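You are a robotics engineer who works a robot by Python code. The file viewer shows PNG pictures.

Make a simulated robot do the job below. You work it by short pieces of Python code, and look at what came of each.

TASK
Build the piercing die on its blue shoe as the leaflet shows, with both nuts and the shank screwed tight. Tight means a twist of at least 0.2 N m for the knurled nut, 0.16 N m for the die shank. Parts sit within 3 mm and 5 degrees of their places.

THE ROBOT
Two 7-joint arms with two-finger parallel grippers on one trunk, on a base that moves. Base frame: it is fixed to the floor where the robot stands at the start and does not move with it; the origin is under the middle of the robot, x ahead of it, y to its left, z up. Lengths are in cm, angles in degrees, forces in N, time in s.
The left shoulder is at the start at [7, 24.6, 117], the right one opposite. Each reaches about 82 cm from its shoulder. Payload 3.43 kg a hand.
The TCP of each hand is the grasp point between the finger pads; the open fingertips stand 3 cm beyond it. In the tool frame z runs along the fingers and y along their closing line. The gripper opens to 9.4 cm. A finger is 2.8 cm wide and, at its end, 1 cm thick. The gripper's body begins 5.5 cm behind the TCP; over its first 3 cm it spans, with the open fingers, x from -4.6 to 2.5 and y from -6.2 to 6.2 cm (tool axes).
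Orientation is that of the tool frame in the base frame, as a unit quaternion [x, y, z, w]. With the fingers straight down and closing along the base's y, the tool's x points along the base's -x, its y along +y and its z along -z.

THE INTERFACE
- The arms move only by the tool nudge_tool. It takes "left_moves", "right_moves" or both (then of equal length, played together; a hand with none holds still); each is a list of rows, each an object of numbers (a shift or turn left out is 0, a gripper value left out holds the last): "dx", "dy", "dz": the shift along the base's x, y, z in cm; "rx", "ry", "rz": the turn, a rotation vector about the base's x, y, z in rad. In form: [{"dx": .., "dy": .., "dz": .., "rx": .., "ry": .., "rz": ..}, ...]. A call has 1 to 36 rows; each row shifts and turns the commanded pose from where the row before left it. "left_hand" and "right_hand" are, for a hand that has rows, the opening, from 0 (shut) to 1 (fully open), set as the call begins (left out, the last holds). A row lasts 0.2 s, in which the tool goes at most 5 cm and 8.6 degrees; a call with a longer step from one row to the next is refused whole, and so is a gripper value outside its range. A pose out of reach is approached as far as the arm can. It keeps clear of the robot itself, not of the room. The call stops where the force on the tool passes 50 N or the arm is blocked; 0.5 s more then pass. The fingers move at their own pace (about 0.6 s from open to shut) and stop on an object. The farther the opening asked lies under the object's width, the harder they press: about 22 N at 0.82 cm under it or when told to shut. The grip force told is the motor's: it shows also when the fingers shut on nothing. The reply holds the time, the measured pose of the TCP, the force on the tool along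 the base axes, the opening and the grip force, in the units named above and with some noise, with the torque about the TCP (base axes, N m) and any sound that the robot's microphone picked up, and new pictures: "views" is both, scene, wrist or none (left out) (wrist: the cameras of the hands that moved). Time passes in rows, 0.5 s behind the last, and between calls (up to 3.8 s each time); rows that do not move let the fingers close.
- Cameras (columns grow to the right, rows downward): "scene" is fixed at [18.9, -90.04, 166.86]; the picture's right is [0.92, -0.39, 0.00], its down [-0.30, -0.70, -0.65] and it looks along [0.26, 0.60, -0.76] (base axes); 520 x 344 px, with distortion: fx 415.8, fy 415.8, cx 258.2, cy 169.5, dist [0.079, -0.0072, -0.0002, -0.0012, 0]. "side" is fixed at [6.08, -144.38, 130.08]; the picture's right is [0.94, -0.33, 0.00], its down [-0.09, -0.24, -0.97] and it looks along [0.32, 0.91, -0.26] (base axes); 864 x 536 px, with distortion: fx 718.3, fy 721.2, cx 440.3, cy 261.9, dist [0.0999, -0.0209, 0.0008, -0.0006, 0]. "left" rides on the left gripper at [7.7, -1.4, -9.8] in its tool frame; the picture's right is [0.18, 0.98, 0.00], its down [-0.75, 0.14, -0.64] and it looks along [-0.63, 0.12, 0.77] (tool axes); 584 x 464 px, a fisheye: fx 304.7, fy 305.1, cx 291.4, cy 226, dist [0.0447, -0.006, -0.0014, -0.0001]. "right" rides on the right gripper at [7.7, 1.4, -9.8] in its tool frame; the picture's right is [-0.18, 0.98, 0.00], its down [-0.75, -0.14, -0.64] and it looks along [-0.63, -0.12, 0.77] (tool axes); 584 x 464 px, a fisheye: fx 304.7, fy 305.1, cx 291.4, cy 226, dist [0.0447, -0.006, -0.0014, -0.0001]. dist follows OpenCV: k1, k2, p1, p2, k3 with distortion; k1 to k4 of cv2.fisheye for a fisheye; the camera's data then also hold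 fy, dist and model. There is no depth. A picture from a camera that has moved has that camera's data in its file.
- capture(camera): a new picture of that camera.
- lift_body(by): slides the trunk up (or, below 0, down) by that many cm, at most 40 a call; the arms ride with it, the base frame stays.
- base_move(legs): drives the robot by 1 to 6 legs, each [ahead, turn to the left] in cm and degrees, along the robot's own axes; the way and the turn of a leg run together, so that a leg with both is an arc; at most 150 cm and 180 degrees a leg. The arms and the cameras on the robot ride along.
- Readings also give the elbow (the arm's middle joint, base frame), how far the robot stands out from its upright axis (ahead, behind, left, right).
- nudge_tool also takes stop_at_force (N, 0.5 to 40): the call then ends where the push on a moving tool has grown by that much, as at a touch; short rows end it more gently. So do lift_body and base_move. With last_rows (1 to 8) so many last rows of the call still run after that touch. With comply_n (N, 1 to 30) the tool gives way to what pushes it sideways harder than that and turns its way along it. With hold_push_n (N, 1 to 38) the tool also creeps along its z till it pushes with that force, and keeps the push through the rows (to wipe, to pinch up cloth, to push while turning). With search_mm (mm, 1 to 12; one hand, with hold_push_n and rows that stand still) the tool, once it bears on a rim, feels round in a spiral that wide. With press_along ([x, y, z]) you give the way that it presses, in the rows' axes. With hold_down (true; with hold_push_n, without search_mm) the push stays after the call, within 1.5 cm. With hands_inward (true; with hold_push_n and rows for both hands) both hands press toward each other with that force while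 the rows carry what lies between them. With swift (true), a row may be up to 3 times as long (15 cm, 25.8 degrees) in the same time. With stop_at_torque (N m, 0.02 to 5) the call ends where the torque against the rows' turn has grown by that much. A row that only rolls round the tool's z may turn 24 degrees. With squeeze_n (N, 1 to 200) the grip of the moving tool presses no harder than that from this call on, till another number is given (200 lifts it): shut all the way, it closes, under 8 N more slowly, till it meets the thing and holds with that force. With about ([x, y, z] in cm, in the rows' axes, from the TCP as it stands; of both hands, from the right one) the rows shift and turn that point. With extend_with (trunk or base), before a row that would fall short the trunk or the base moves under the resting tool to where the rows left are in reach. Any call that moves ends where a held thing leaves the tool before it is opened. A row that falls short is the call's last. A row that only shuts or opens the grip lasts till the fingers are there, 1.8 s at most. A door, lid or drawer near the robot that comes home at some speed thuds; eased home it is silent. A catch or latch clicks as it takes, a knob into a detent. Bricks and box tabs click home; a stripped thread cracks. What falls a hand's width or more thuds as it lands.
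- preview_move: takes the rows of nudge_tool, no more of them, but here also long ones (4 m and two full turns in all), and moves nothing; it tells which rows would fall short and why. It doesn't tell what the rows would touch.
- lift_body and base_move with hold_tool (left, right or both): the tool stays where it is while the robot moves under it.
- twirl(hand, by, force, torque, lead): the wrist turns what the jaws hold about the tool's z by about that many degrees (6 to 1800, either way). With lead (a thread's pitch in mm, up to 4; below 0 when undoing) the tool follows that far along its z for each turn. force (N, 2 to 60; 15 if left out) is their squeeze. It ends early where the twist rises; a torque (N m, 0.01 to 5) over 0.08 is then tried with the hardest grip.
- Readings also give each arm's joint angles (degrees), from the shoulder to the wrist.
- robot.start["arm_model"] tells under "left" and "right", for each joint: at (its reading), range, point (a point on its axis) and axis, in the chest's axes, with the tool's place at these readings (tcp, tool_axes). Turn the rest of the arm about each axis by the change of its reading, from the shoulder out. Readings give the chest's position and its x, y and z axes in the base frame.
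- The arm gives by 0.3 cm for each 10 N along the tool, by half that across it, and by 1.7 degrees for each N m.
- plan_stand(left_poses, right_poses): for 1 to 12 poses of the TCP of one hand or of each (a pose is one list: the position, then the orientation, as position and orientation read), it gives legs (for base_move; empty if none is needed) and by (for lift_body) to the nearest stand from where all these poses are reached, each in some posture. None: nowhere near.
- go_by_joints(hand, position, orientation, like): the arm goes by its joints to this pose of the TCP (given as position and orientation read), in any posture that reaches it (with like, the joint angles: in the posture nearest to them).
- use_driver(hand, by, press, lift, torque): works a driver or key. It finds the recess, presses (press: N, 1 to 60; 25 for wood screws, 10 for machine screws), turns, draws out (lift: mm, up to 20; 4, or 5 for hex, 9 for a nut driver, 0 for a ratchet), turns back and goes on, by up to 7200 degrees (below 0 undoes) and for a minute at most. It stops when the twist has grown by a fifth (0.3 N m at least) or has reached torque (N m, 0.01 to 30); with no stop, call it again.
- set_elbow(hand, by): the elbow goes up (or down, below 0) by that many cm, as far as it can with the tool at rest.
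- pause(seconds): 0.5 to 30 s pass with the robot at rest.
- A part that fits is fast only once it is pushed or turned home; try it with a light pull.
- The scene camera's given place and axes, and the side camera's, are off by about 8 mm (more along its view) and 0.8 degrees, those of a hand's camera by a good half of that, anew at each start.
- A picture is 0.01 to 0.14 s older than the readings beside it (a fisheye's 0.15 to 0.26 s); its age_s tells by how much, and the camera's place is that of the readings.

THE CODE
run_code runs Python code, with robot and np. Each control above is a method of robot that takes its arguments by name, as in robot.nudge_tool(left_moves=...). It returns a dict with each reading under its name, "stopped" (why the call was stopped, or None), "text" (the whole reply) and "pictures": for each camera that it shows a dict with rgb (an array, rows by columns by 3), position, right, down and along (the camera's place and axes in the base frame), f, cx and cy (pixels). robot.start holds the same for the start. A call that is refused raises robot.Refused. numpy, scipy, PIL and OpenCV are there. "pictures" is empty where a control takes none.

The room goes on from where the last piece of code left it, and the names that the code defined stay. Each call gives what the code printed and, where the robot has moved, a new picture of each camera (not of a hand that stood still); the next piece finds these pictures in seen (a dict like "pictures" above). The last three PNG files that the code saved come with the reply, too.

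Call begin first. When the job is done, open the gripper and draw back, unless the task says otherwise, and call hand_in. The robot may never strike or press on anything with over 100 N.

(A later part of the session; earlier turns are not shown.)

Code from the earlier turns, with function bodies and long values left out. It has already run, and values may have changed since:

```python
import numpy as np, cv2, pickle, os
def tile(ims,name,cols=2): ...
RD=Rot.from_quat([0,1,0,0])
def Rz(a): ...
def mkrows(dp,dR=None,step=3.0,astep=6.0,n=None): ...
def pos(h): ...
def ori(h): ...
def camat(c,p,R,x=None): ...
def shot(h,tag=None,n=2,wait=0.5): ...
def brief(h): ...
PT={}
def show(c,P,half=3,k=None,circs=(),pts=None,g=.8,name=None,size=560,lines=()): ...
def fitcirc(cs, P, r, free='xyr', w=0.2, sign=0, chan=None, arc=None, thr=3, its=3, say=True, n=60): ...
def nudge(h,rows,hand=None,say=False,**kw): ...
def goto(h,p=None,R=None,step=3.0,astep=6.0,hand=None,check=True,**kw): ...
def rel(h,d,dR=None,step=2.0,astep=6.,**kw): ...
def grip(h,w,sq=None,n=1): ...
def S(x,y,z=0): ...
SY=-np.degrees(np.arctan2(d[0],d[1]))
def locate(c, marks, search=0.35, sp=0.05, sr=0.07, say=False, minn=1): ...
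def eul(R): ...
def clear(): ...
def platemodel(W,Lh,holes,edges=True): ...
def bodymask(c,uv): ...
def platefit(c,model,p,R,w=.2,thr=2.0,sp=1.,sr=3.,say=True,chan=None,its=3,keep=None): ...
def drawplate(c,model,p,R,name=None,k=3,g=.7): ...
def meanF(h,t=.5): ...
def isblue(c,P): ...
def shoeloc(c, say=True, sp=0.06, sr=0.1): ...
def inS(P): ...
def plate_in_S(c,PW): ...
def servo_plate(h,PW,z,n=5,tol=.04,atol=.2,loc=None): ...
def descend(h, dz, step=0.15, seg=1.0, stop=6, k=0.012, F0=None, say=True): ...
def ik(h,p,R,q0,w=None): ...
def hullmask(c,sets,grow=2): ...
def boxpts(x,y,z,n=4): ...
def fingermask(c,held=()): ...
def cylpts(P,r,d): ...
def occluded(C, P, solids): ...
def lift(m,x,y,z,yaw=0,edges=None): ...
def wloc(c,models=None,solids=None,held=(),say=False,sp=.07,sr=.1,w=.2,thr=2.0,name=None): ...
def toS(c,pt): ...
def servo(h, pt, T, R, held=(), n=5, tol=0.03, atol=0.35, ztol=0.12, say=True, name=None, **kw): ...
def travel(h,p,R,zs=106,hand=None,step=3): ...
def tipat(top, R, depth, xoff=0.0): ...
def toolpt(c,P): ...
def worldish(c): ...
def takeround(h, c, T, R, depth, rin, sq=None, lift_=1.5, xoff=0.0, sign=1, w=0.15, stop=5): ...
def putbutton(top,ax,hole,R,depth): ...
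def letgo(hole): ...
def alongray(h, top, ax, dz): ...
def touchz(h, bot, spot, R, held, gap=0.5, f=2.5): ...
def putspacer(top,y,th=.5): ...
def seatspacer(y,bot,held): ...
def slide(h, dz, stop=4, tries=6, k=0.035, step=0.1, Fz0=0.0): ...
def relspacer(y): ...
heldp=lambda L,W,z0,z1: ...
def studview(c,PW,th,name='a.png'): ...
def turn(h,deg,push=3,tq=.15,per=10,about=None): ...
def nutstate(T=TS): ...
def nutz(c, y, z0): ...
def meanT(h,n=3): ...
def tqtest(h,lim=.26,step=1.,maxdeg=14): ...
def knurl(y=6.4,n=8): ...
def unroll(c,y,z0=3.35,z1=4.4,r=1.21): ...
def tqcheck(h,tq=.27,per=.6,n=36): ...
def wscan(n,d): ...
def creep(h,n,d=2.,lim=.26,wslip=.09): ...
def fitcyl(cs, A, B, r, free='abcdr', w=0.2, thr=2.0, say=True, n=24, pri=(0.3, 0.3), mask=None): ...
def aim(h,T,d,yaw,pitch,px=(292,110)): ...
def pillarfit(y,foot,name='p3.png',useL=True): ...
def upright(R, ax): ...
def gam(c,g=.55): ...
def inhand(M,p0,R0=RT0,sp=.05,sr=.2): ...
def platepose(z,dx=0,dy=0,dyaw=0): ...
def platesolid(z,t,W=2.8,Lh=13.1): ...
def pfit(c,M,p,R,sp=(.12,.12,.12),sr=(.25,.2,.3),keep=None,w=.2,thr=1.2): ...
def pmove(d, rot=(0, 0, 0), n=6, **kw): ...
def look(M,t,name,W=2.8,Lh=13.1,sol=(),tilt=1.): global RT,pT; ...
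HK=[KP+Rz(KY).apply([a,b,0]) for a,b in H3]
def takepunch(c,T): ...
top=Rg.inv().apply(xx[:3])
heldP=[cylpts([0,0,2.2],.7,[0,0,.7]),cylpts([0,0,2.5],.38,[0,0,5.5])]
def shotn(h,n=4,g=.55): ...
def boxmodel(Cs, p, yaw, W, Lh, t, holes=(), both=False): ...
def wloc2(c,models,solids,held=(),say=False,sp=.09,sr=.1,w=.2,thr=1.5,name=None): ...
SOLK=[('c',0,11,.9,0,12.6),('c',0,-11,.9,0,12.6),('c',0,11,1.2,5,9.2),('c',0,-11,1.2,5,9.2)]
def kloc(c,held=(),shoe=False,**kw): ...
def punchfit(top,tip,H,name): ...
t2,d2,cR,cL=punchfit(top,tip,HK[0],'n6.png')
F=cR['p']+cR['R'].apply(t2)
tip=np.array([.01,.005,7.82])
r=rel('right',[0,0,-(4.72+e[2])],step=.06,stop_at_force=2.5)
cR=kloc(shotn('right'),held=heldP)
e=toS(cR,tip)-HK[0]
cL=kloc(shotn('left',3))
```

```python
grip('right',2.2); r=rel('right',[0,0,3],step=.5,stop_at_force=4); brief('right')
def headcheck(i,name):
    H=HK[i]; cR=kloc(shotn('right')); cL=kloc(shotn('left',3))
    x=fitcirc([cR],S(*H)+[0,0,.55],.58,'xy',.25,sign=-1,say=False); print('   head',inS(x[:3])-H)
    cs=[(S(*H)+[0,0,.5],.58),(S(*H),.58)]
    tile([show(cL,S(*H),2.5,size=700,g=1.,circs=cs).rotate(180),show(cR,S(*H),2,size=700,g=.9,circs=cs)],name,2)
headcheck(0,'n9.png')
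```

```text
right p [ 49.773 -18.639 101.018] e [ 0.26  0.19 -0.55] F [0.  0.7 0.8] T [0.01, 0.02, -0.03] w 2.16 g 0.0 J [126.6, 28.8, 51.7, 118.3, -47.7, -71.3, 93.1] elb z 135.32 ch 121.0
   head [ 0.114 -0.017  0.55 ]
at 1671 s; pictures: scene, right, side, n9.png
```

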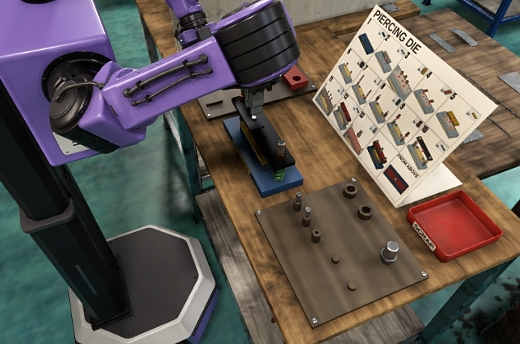

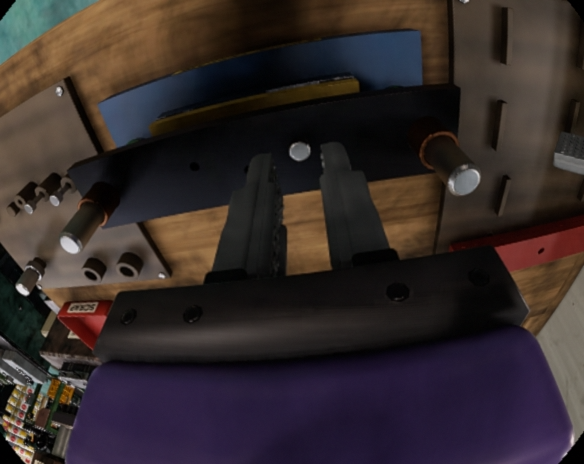

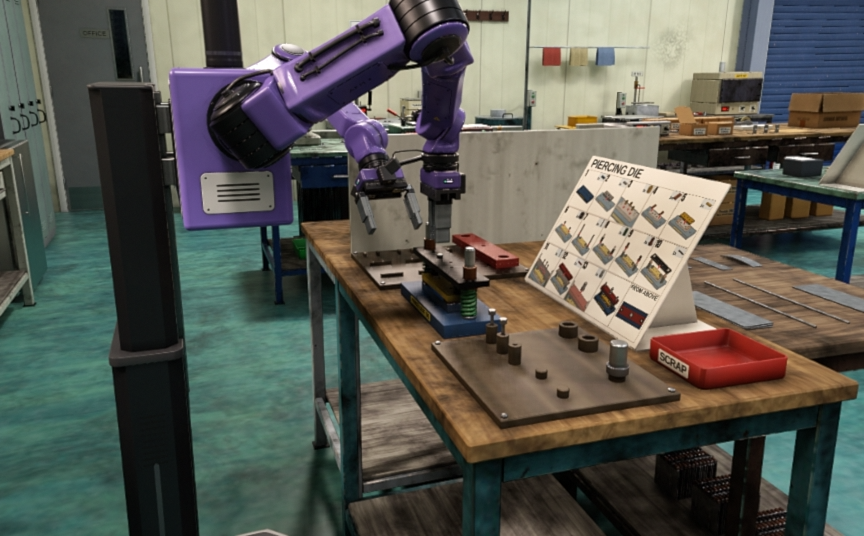

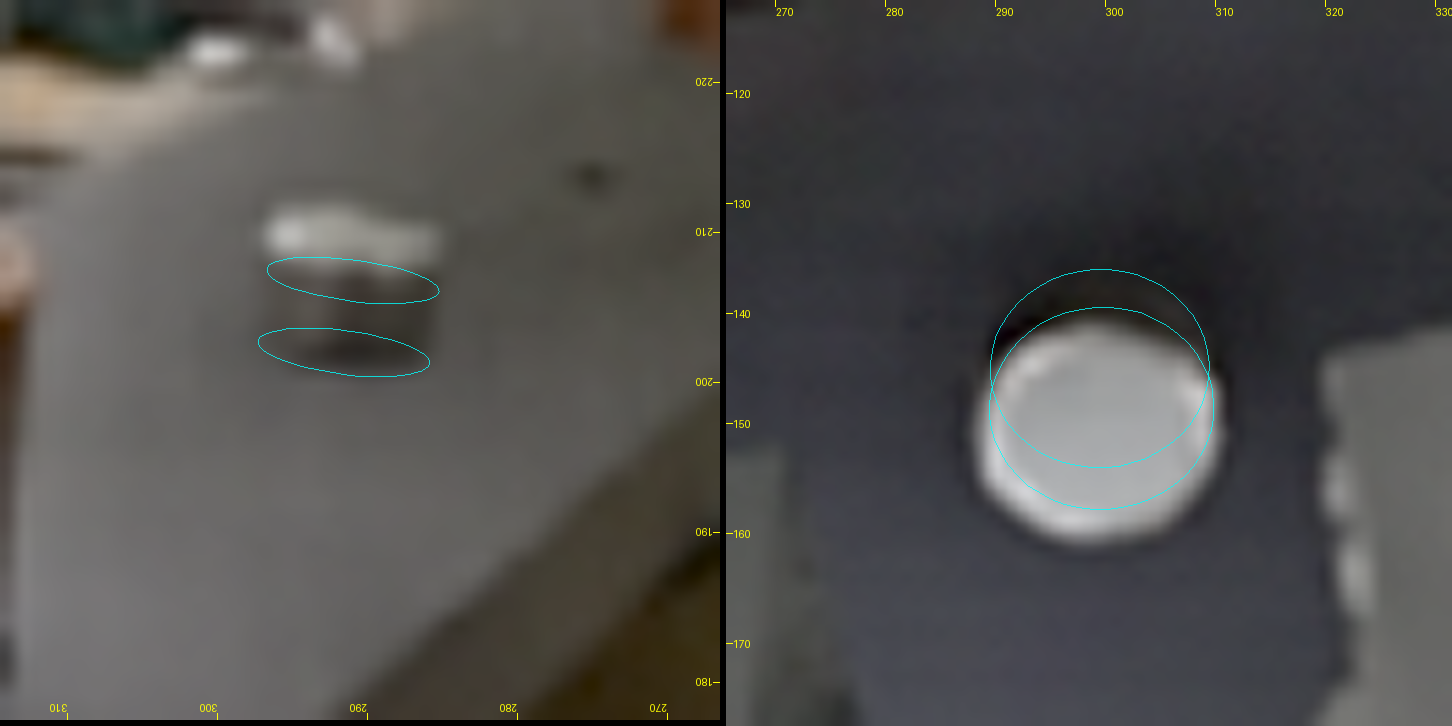

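```python
def presshead(i,f=7):
    grip('right',0,n=2)
    cR=kloc(shotn('right',2)); e=toS(cR,np.array([0,0,3.]))-HK[i]
    r=rel('right',[-e[0],-e[1],1.2-e[2]],step=.4,stop_at_force=3)
    r=rel('right',[0,0,-.8],step=.06,stop_at_force=3)
    for j in range(6):
        F=meanF('right')
        if F[2]>f: break
        rel('right',[0,0,-.08])
    cR=kloc(shotn('right',2)); print('   pressed: fingertips',toS(cR,np.array([0,0,3.]))-HK[i],'F',F)
    rel('right',[0,0,3],step=.6)
presshead(0)
SOLK+=[('c',HK[0][0],HK[0][1],.6,7,8)]
def hoverpunch(n):
    T=np.array(PT[n]); travel('right',[T[0]+.05,T[1],97.5],RD,zs=106,hand=2.4/9.4); c=shot('right'); brief('right')
    x=fitcirc([c],[T[0]+.07,T[1],91.75],.58,'xyr',.15,sign=-1); return c,np.array([x[0],x[1],91.77])
c,T=hoverpunch('pun2')
```

```text
>> stopped in row 13 (right hand): the force on the tool changed by as much as was asked; the commanded pose now lies on the row's line, as far along as the tool got
   pressed: fingertips [-0.054 -0.037  0.674] F [-0.7 -1.5  8.2]
right p [ 50.684 -46.428  97.488] e [-0.16 -0.13 -0.05] F [0.  0.6 0. ] T [-0.02, -0.02, 0.01] w 2.37 g 0.2 J [140.1, 79.8, 29.1, 119.4, -61.8, -91.1, 62.4] elb z 124.27 ch 120.94
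   circle [ 50.747 -46.432  91.75    0.565] n 60 mad 0.016
at 1692 s; pictures: scene, right, side
```

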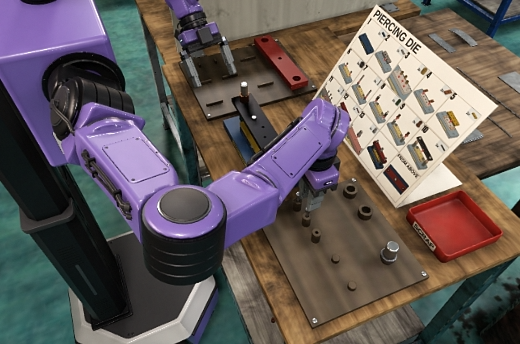

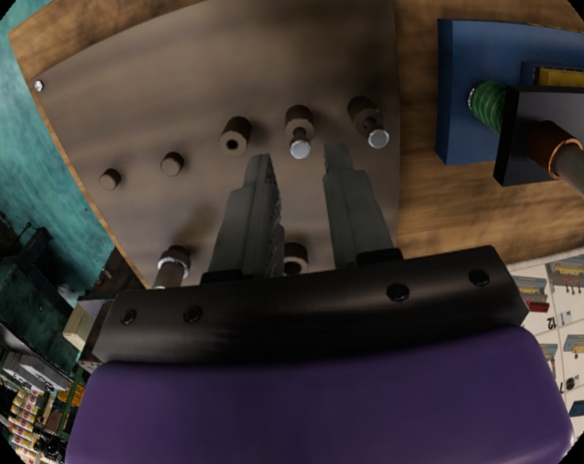

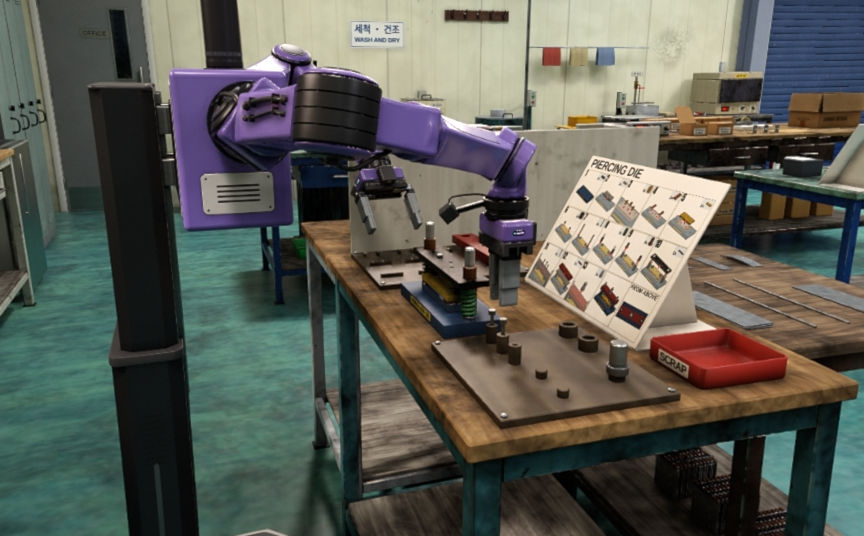

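```python
def carrypunch(c,T,i,tag):
    k,xx,Rg=takepunch(c,T)
    top=Rg.inv().apply(xx[:3]); top[1]=.005; axs=Rg.inv().apply([0,0,-1]); axs[1]=0; tip=top+axs*5.5; print(top,tip)
    im=show(k,xx[:3]-[0,0,2.5],2.5,size=700,g=.7,circs=[(xx[:3],.58),(xx[:3]-[0,0,5.5],.27)],name=tag+'a.png')
    Rp=upright(Rz(SY)*RD,axs)
    travel('right',S(*(HK[i]+[0,0,1.2]))-Rp.apply(tip),Rp,zs=110); brief('right')
    t2,d2,cR,cL=punchfit(top,tip,HK[i],tag+'b.png')
    t2=(t2+tip)/2; e=toS(cR,t2)-HK[i]
    rel('right',[-e[0],-e[1],0],step=.5); rel('right',[0,0,-e[2]+.35],step=.2,stop_at_force=2)
    t3,d3,cR,cL=punchfit(top,t2,HK[i],tag+'c.png')
    return top,(t2+t3)/2,cR
top,tip,cR=carrypunch(c,T,2,'n10')
```

```text
right p [ 50.718 -46.441  94.02 ] e [0.03 0.39 0.01] F [0.5 0.7 0.1] T [-0.03, -0.04, 0.01] w 1.06 g 21.6 J [134.7, 76.8, 27.8, 117.6, -66.0, -82.8, 59.5] elb z 124.67 ch 120.94
right p [ 50.808 -46.463  98.569] e [-0.01  0.29  0.03] F [-0.3 -1.1 -0.3] T [-0.02, -0.01, -0.02] w 1.06 g 21.9 J [142.5, 79.1, 28.2, 119.0, -59.3, -92.6, 62.4] elb z 124.76 ch 120.94
   circle [ 0.015  0.042 -2.271  0.58 ] n 23 mad 0.009
[-0.029  0.005  2.271] [-0.065  0.005  7.771]
right p [ 49.898 -25.247 103.826] e [-0.22  0.44 -0.57] F [ 0.1  0.9 -0.7] T [0.04, 0.0, 0.02] w 1.06 g 21.7 J [133.0, 41.7, 47.9, 122.8, -45.3, -78.5, 87.5] elb z 135.45 ch 121.1
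   tip [0.003 0.027 1.159] tilt [-1.401 -0.119] tool [0.009 0.013 7.771] head [-0.082 -0.005  2.272] r 0.272 | by hand [0.077 0.019 1.159] corr [ 0.081  0.061 -0.071]
   tip [-0.165  0.077  0.375] tilt [-6.299  1.027] tool [0.21  0.066 7.77 ] head [-0.352 -0.053  2.3  ] r 0.278 | by hand [0.073 0.02  0.372] corr [ 0.067  0.028 -0.11 ]
at 1711 s; pictures: scene, right, side, n10a.png, n10b.png, n10c.png
```

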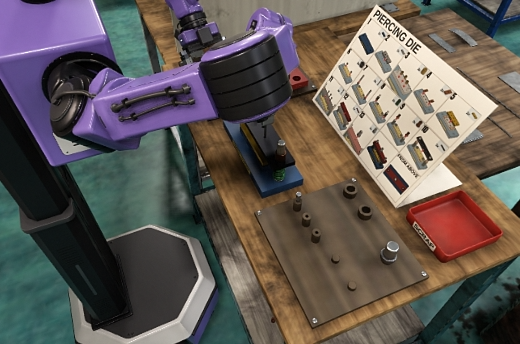

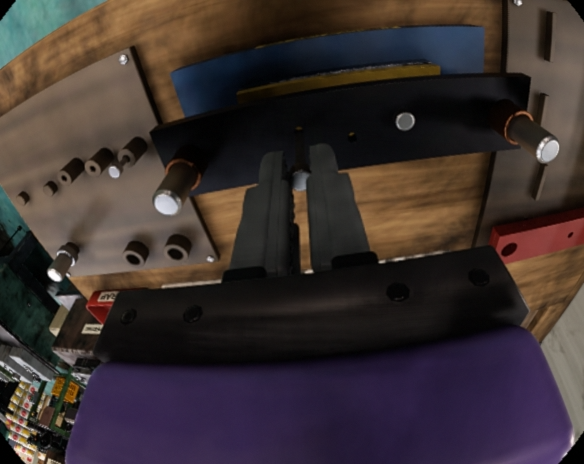

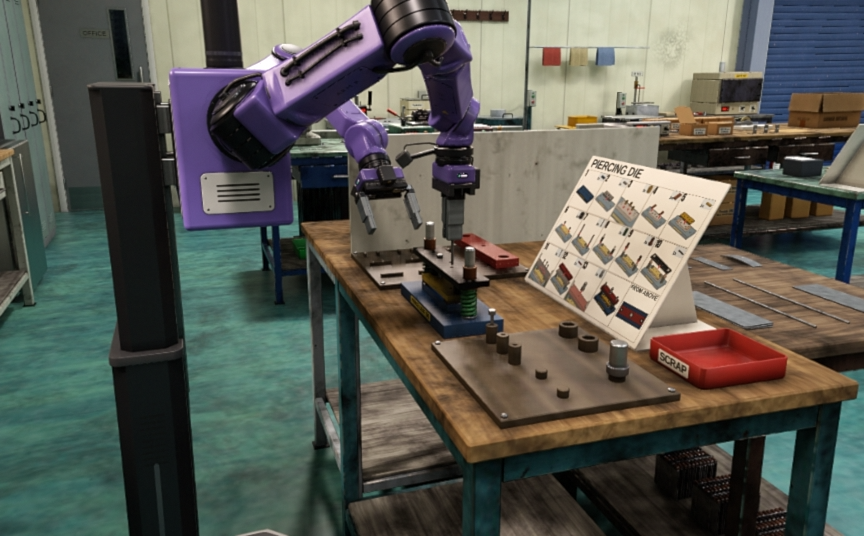

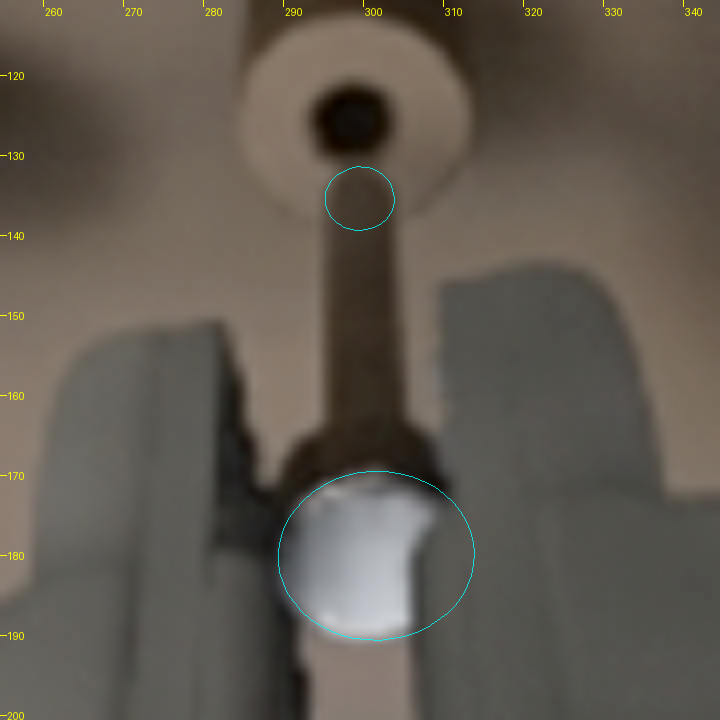

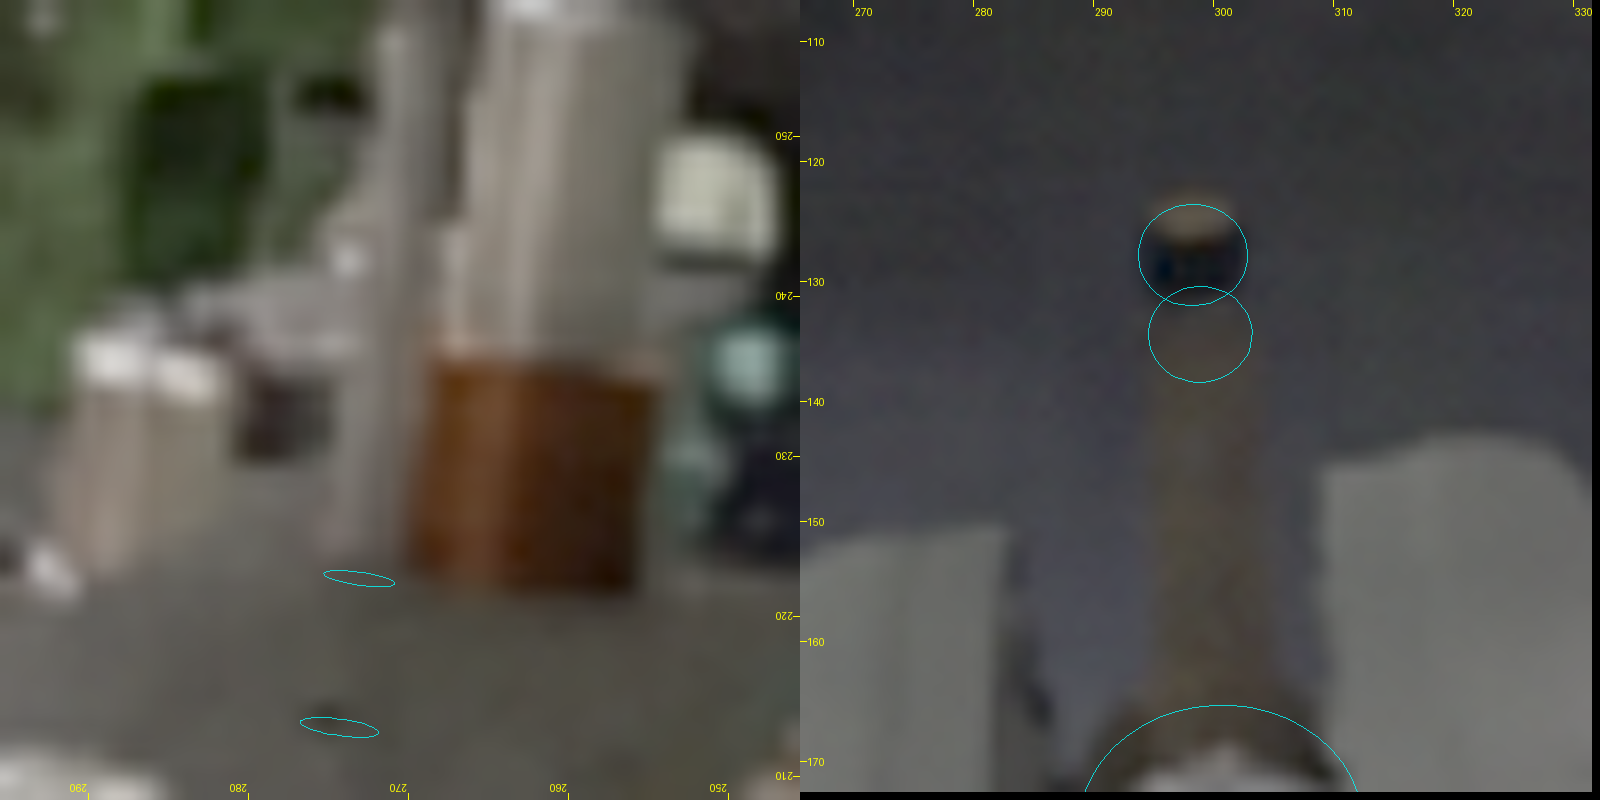

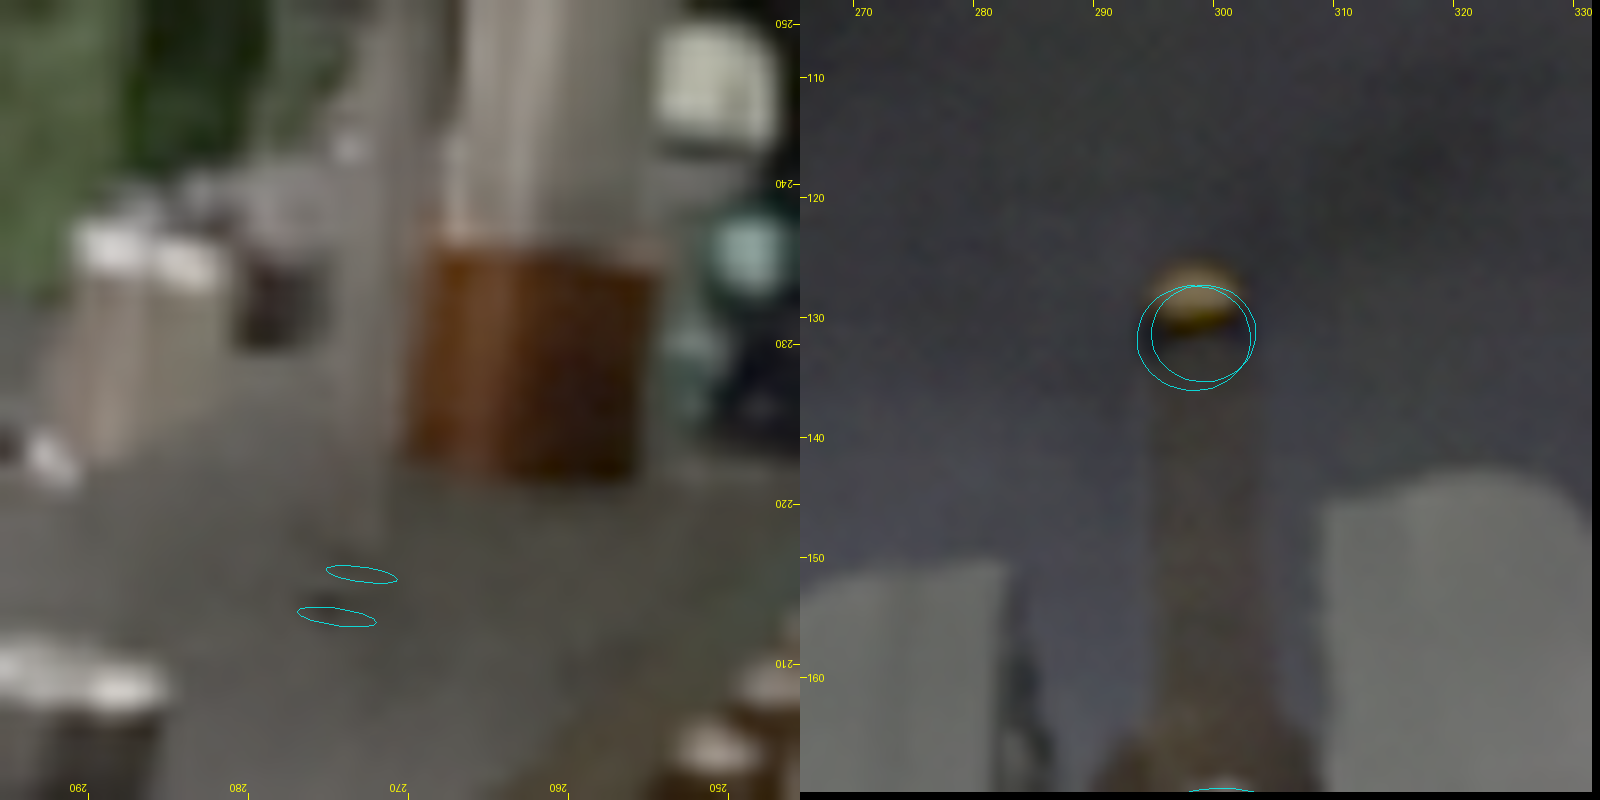

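```python
tip=np.array([-.04,.008,7.77])
def trim(i,tip,aimoff=(0.0,-.015),z=.35,n=4,tol=.035):
    for j in range(n+1):
        cR=kloc(shotn('right',3),held=heldP); e=toS(cR,tip)-HK[i]-[aimoff[0],aimoff[1],z]; print('   err',e,eul(cR['R']))
        if np.hypot(e[0],e[1])<tol or j==n: break
        nudge('right',mkrows([0,0,.4],None,.4)+mkrows(-e*[.9,.9,1],n=1)+mkrows([0,0,-.4],None,.2))
    return e
def feed(i,tip):
    r=rel('right',[0,0,-1.2],step=.06,stop_at_force=2); brief('right')
    cR=kloc(shotn('right',2),held=heldP); e=toS(cR,tip)-HK[i]; print(e)
    assert not r['stopped']
    r=descend('right',3.6+e[2],step=.15,seg=1.4,stop=3,k=.02)
    cR=kloc(shotn('right',2),held=heldP); e=toS(cR,tip)-HK[i]; print(e)
    assert not r['stopped']
    r=rel('right',[0,0,-(4.65+e[2])],step=.06,stop_at_force=2.5); brief('right')
    cR=kloc(shotn('right',2),held=heldP); e=toS(cR,tip)-HK[i]; print(e)
    return e
e=trim(2,tip); e=feed(2,tip)
```

```text
err [0.087 0.043 0.029] [-0.26  0.46 -0.57]
   err [ 0.002 -0.018 -0.007] [-0.25  0.37 -0.54]
right p [ 49.849 -25.335 101.778] e [-0.29  0.5  -0.52] F [-0.5  0.3 -0.4] T [0.03, -0.01, 0.0] w 1.06 g 21.8 J [131.1, 40.9, 46.3, 123.0, -48.7, -75.4, 87.3] elb z 134.91 ch 121.1
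[ 0.023 -0.032 -0.827]
   z 100.31 F [ 0.  -0.6 -0.6] T [-0.04, -0.01, 0.01]
   z 98.95 F [-0.3 -0.9 -0.4] T [0.0, 0.01, 0.01]
[ 0.059  0.021 -3.686]
right p [ 49.827 -25.294  97.964] e [-0.21  0.39 -0.5 ] F [0.9 1.1 0. ] T [0.09, -0.01, -0.01] w 1.06 g 22.3 J [126.0, 39.6, 44.7, 122.6, -55.9, -70.4, 88.1] elb z 133.26 ch 121.14
[-0.077 -0.025 -4.523]
at 1727 s; pictures: scene, right, side
```

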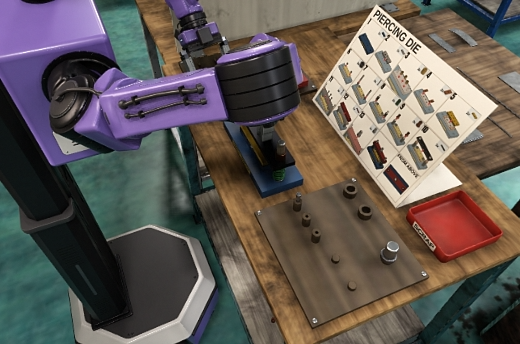

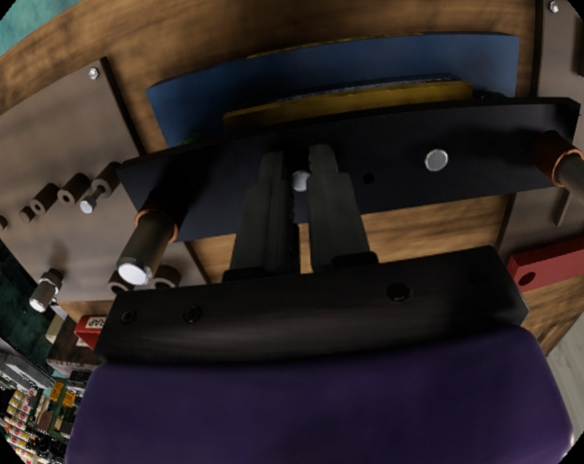

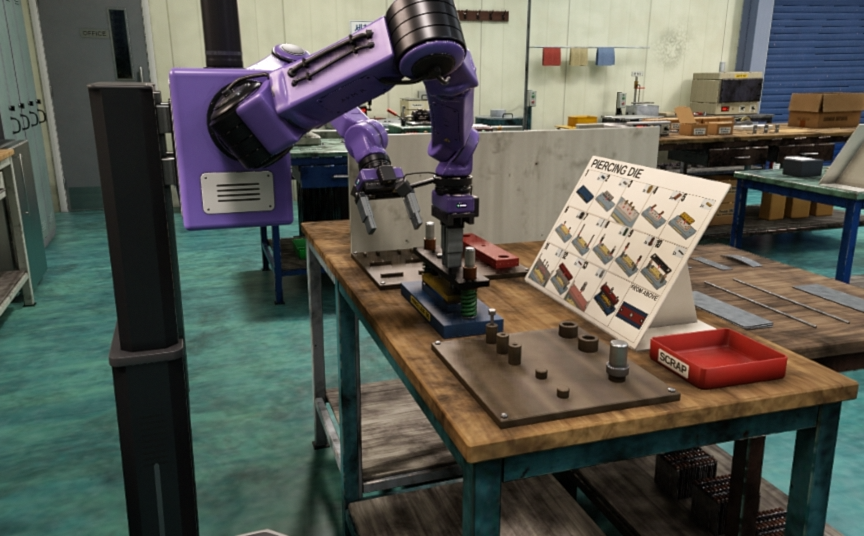

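```python
grip('right',2.2); r=rel('right',[0,0,3],step=.5,stop_at_force=4)
presshead(2,f=5)
headcheck(2,'n11.png')
SOLK+=[('c',HK[2][0],HK[2][1],.6,7,8)]
c,T=hoverpunch('pun1')
show(c,T-[0,0,1.5],2.5,size=500,g=.7,circs=[(T,.58)],name='n12.png');
```

```text
>> stopped in row 14 (right hand): the force on the tool changed by as much as was asked; the commanded pose now lies on the row's line, as far along as the tool got
   pressed: fingertips [ 0.094 -0.021  0.682] F [0.1 1.5 5.5]
   head [ 0.019 -0.027  0.55 ]
right p [ 50.864 -41.979  97.474] e [-0.2  -0.07 -0.05] F [-0.6 -0.3  0.2] T [-0.02, -0.03, 0.01] w 2.39 g 0.1 J [134.1, 71.7, 33.6, 121.6, -61.6, -85.3, 67.9] elb z 126.72 ch 121.14
   circle [ 50.853 -41.918  91.75    0.579] n 60 mad 0.008
at 1749 s; pictures: scene, right, side, n11.png, n12.png
```

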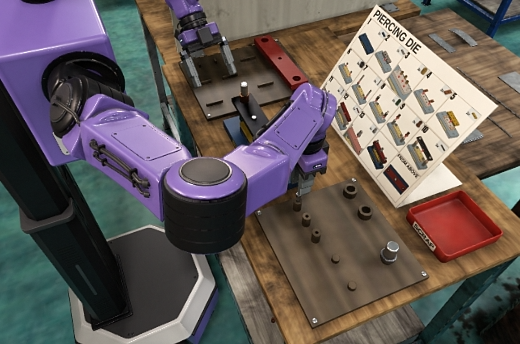

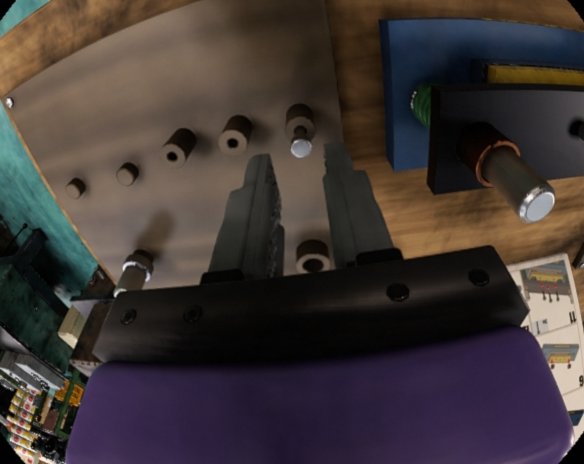

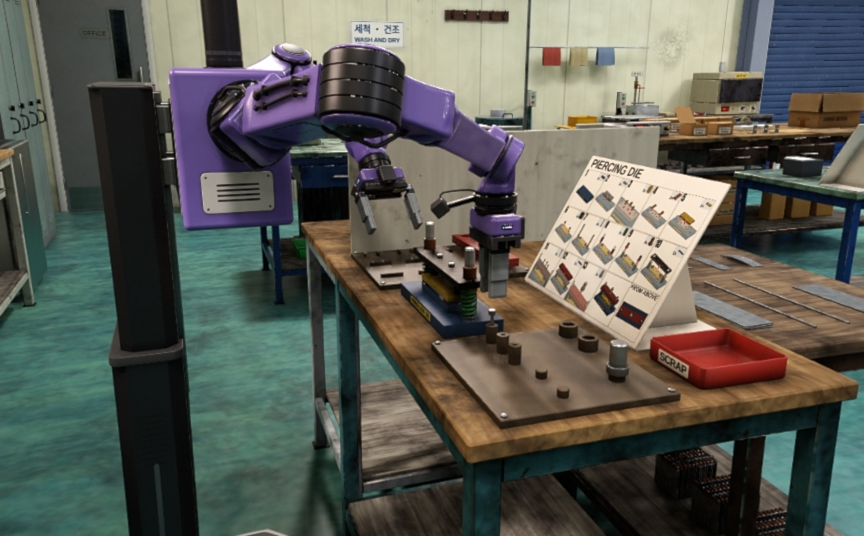

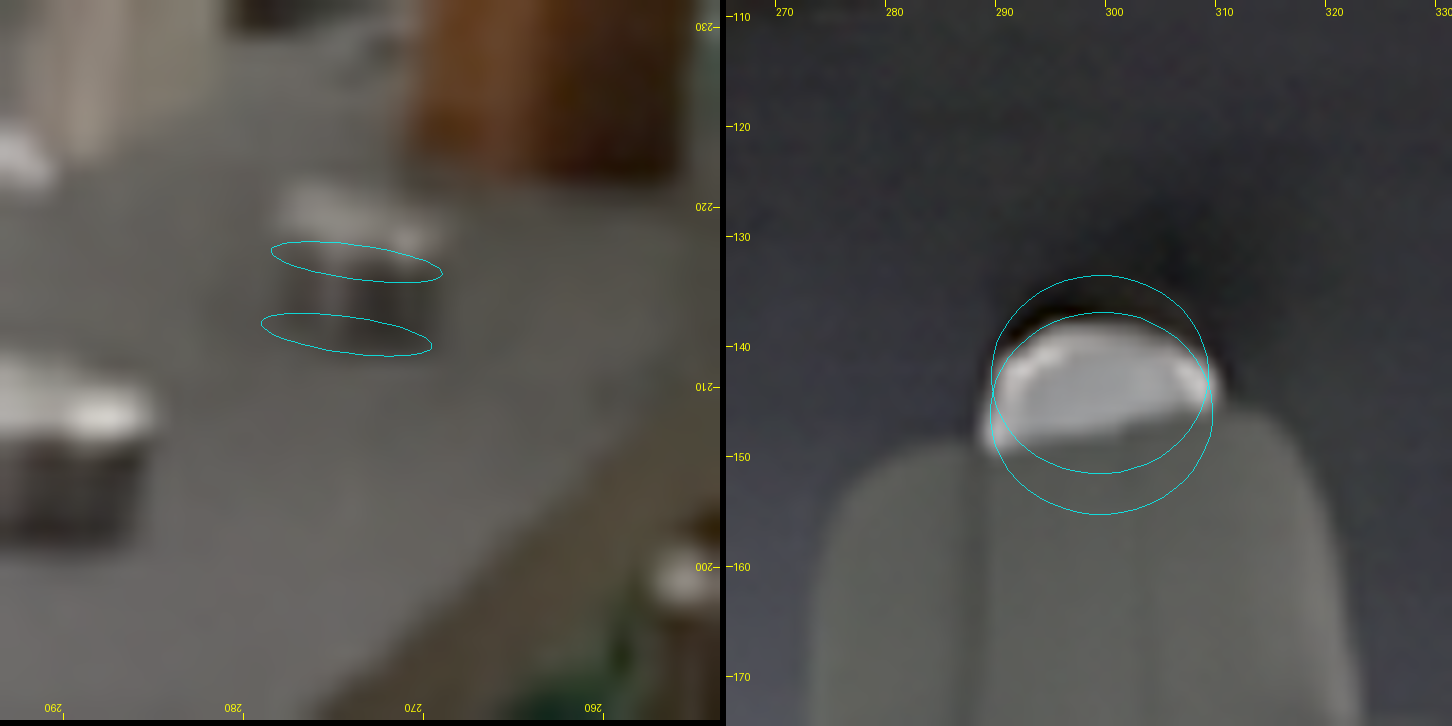

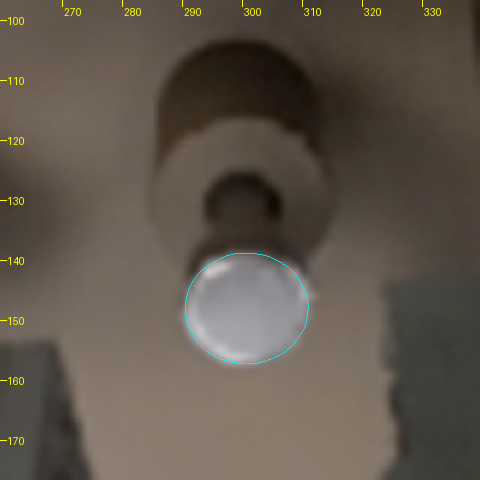

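```python
k,xx,Rg=takepunch(c,T)
top=Rg.inv().apply(xx[:3]); top[1]=.005; axs=Rg.inv().apply([0,0,-1]); axs[1]=0; tip=top+axs*5.5; print(top,tip)
Rp=upright(Rz(SY)*RD,axs)
travel('right',[55,-28,110],Rp,zs=110)
c=shotn('right',2); k=camat(c,np.zeros(3),RD); tw=RD.apply(tip)
x=fitcirc([k],tw,.265,'xy',.15,arc=(90,270)); t2=RD.inv().apply(x[:3]); print(t2)
show(k,tw+[0,0,1.5],2,size=700,g=1,circs=[(x[:3],.265)],name='n13.png')
if np.linalg.norm(t2-tip)<.15: tip=t2
goto('right',S(*(HK[1]+[0,0,7]))-Rp.apply(tip),Rp)
r=goto('right',S(*(HK[1]+[0,0,.45]))-Rp.apply(tip),Rp,step=.8,stop_at_force=3); brief('right')
e=trim(1,tip)
cR=kloc(shotn('right'),held=heldP); show(cR,S(*HK[1])+[0,0,1],2,size=700,g=.8,circs=[(cR['p']+cR['R'].apply(tip),.27),(S(*HK[1]),.3)],name='n14.png');
```

```text
right p [ 50.892 -41.877  94.053] e [-0.21  0.05  0.4 ] F [ 0.5 -0.3  0.8] T [0.01, 0.01, -0.02] w 1.06 g 22.2 J [128.9, 69.3, 32.6, 120.1, -66.6, -78.3, 65.9] elb z 126.41 ch 121.14
right p [ 50.91  -41.815  98.515] e [-0.19 -0.01  0.41] F [-0.4  0.7  0.3] T [0.02, 0.01, -0.02] w 1.06 g 21.8 J [136.8, 71.0, 32.4, 121.8, -59.6, -86.1, 67.6] elb z 127.35 ch 121.14
   circle [-0.123 -0.15  -2.281  0.58 ] n 25 mad 0.010
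[0.123 0.005 2.281] [0.121 0.005 7.781]
   circle [-0.048 -0.021 -7.781  0.265] n 30 mad 0.003
[ 0.048 -0.021  7.781]
right p [ 50.927 -22.053 102.932] e [ 0.14 -0.15 -0.1 ] F [ 0.1  1.  -0.1] T [-0.04, -0.03, 0.04] w 1.06 g 21.8 J [131.0, 34.1, 48.6, 119.0, -45.2, -73.6, 87.4] elb z 136.23 ch 121.17
   err [ 0.07  -0.147  0.11 ] [ 0.11 -0.2  -0.15]
   err [0.063 0.008 0.027] [ 0.08 -0.17 -0.12]
   err [-0.078 -0.008 -0.027] [ 0.08 -0.19 -0.15]
   err [ 0.013 -0.029  0.013] [ 0.09 -0.19 -0.11]
at 1771 s; pictures: scene, right, side, n13.png, n14.png
```

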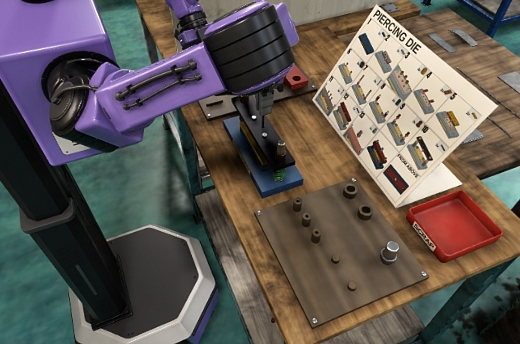

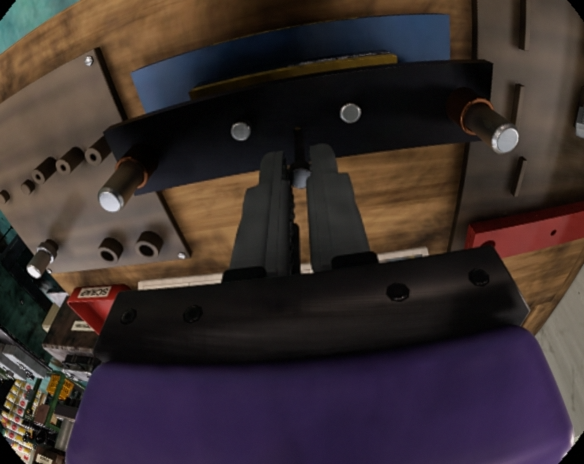

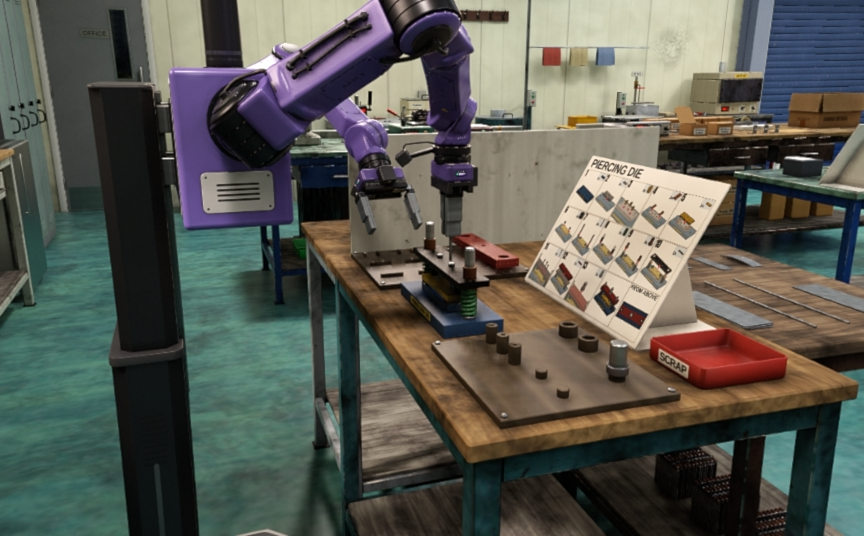

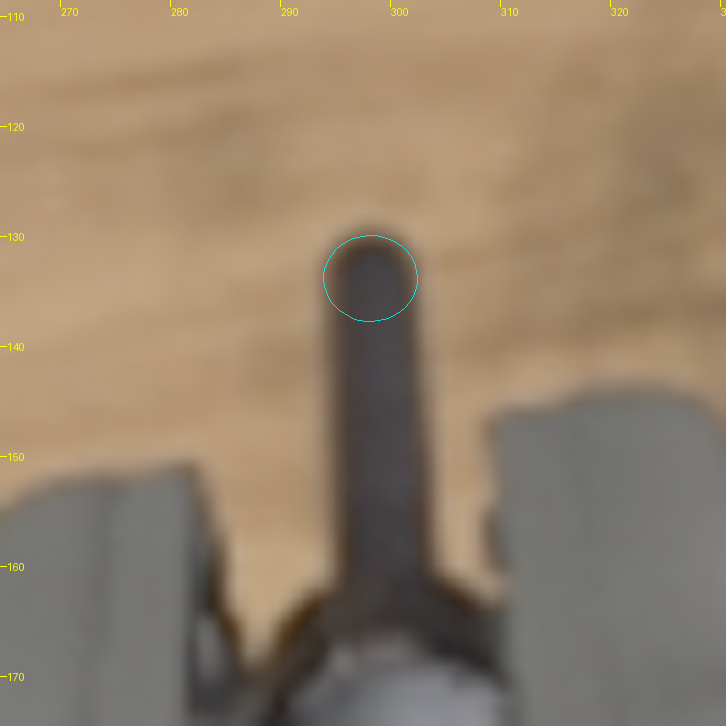

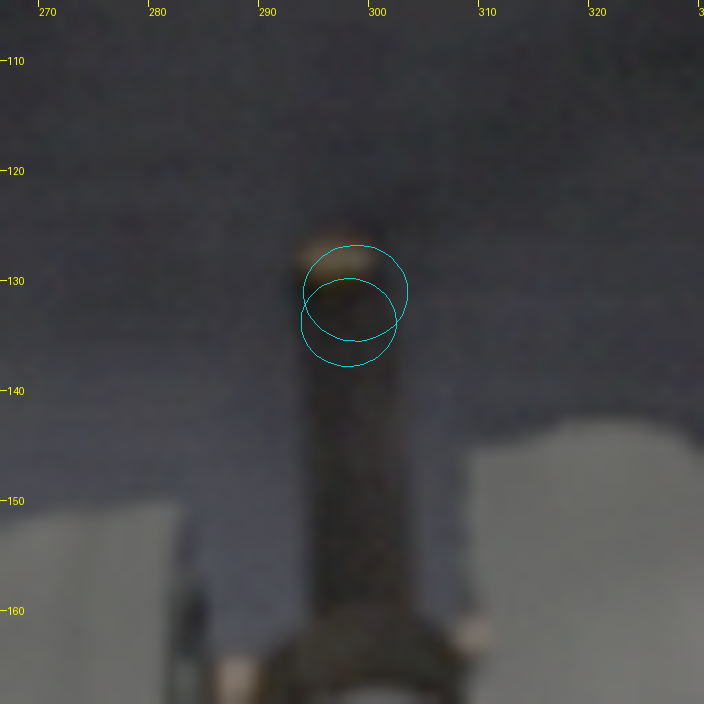

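```python
e=trim(1,tip,aimoff=(0,-.095),tol=.03)
cR=kloc(shotn('right'),held=heldP); show(cR,S(*HK[1])+[0,0,1],2,size=600,g=.8,circs=[(cR['p']+cR['R'].apply(tip),.27)],name='n15.png')
e=feed(1,tip)
```

```text
err [0.018 0.041 0.025] [ 0.13 -0.19 -0.14]
   err [-0.042  0.107  0.064] [ 0.1  -0.17 -0.15]
   err [ 0.028 -0.086 -0.046] [ 0.1  -0.11 -0.14]
   err [-0.008  0.044  0.025] [ 0.13 -0.18 -0.15]
   err [-0.008 -0.043  0.041] [ 0.13 -0.16 -0.13]
right p [ 50.92  -21.989 101.673] e [ 0.1  -0.12 -0.14] F [ 0.9  0.2 -0.2] T [0.04, -0.03, 0.01] w 1.06 g 21.8 J [130.1, 33.2, 47.5, 119.0, -46.9, -71.5, 87.3] elb z 135.7 ch 121.07
[ 0.024 -0.127 -0.816]
   z 100.26 F [-0.3  0.5 -0.4] T [0.02, -0.01, -0.03]
   z 98.83 F [0.7 0.3 0.1] T [0.0, 0.0, -0.02]
[ 0.039 -0.109 -3.683]
right p [ 50.952 -21.988  97.871] e [ 0.14 -0.17 -0.13] F [ 0.4  0.4 -0.9] T [0.05, 0.02, -0.03] w 1.06 g 22.0 J [125.0, 31.8, 45.9, 118.4, -53.8, -66.8, 88.3] elb z 134.06 ch 121.23
[ 0.064 -0.134 -4.663]
at 1793 s; pictures: scene, right, side, n15.png
```

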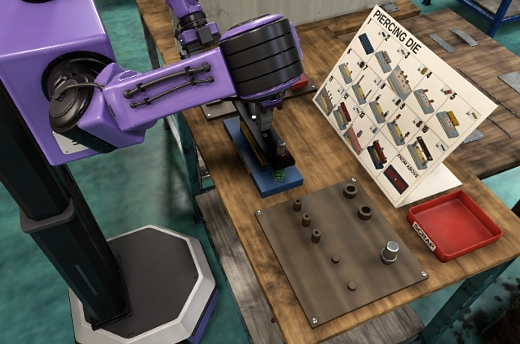

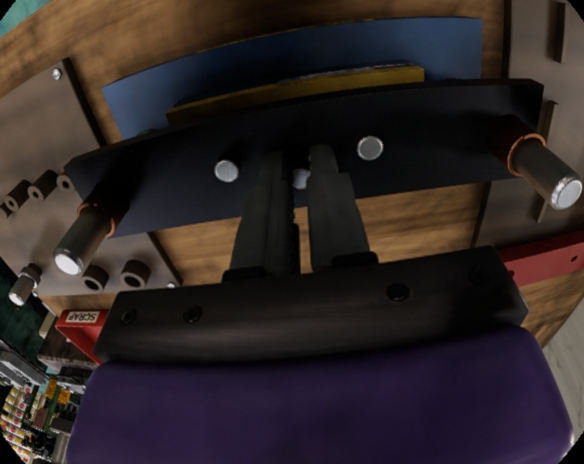

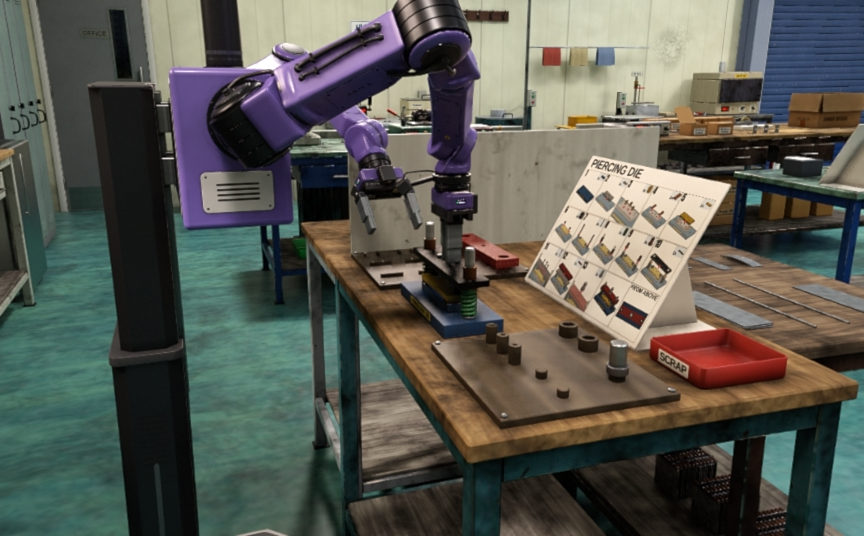

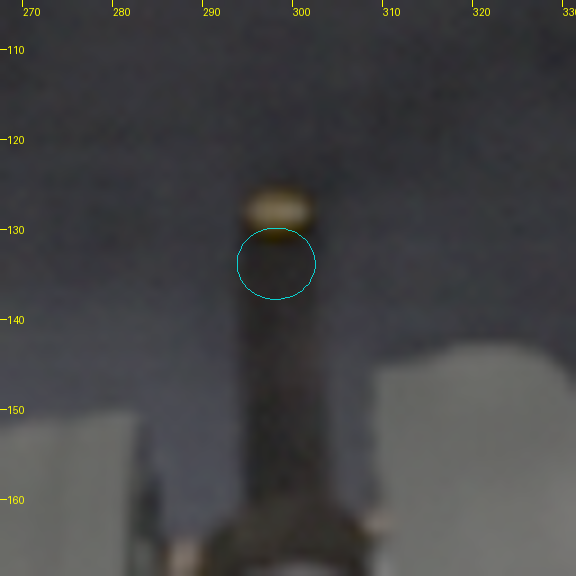

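```python
grip('right',2.2); r=rel('right',[0,0,3],step=.5,stop_at_force=4)
presshead(1,f=5)
SOLK+=[('c',HK[1][0],HK[1][1],.6,7,8)]
goto('right',[50,-22,106],RD,hand=1.)
for yaw in (35,50):
  for pitch in (50,60):
    o=aim('right',S(0,0,5),25,yaw,pitch,(292,150)); print(yaw,pitch,o[0],'tip',o[0]+o[1].apply([0,0,3]),'cam',o[0]+o[1].apply([7.7,1.4,-9.8]))
    print('   ',robot.preview_move(right_moves=mkrows(o[0]-pos('right'),o[1]*ori('right').inv(),3,6))['text'][:300])
```

```text
>> stopped in row 12 (right hand): the force on the tool changed by as much as was asked; the commanded pose now lies on the row's line, as far along as the tool got
   pressed: fingertips [-0.03  -0.11   0.782] F [ 0.  -0.4  6.4]
35 50 [ 40.313 -27.729  98.155] tip [ 42.195 -26.411  96.227] cam [ 29.306 -33.727  98.556]
    right hand would fall short: row 5, 6, 7, 8, 9, 10, 11 (row 5: joint 4 at its end (1 is at the shoulder); short by 0.8 cm and 3.0 degrees; the last pose is in reach with the trunk moved by -35.0 cm; with extend_with the robot looks for a place from which the rows are in reach)
35 60 [ 39.663 -28.184  96.056] tip [ 41.791 -26.694  94.556] cam [ 28.754 -34.113  94.288]
    right hand would fall short: row 5, 6, 7, 8, 9, 10, 11, 12 (row 5: joint 4 at its end (1 is at the shoulder); short by 1.1 cm and 5.0 degrees; the last pose is in reach with the trunk moved by -40.0 cm; with extend_with the robot looks for a place from which the rows are in reach)
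50 50 [ 42.159 -30.145  98.155] tip [ 43.637 -28.384  96.227] cam [ 33.08  -38.787  98.556]
    right hand would fall short: row 6, 7, 8, 9, 10, 11, 12 (row 6: joint 4 at its end (1 is at the shoulder); short by 1.0 cm and 5.0 degrees; the last pose is in reach with the trunk moved by -30.0 cm; with extend_with the robot looks for a place from which the rows are in reach)
50 60 [ 41.65  -30.752  96.056] tip [ 43.32  -28.762  94.556] cam [ 32.647 -39.303  94.288]
    right hand would fall short: row 6, 7, 8, 9, 10, 11, 12, 13 (row 6: joint 4 at its end (1 is at the shoulder); short by 1.2 cm and 6.0 degrees; the last pose is in reach with the trunk moved by -35.0 cm; with extend_with the robot looks for a place from which the rows are in reach)
at 1807 s; pictures: scene, right, side
```

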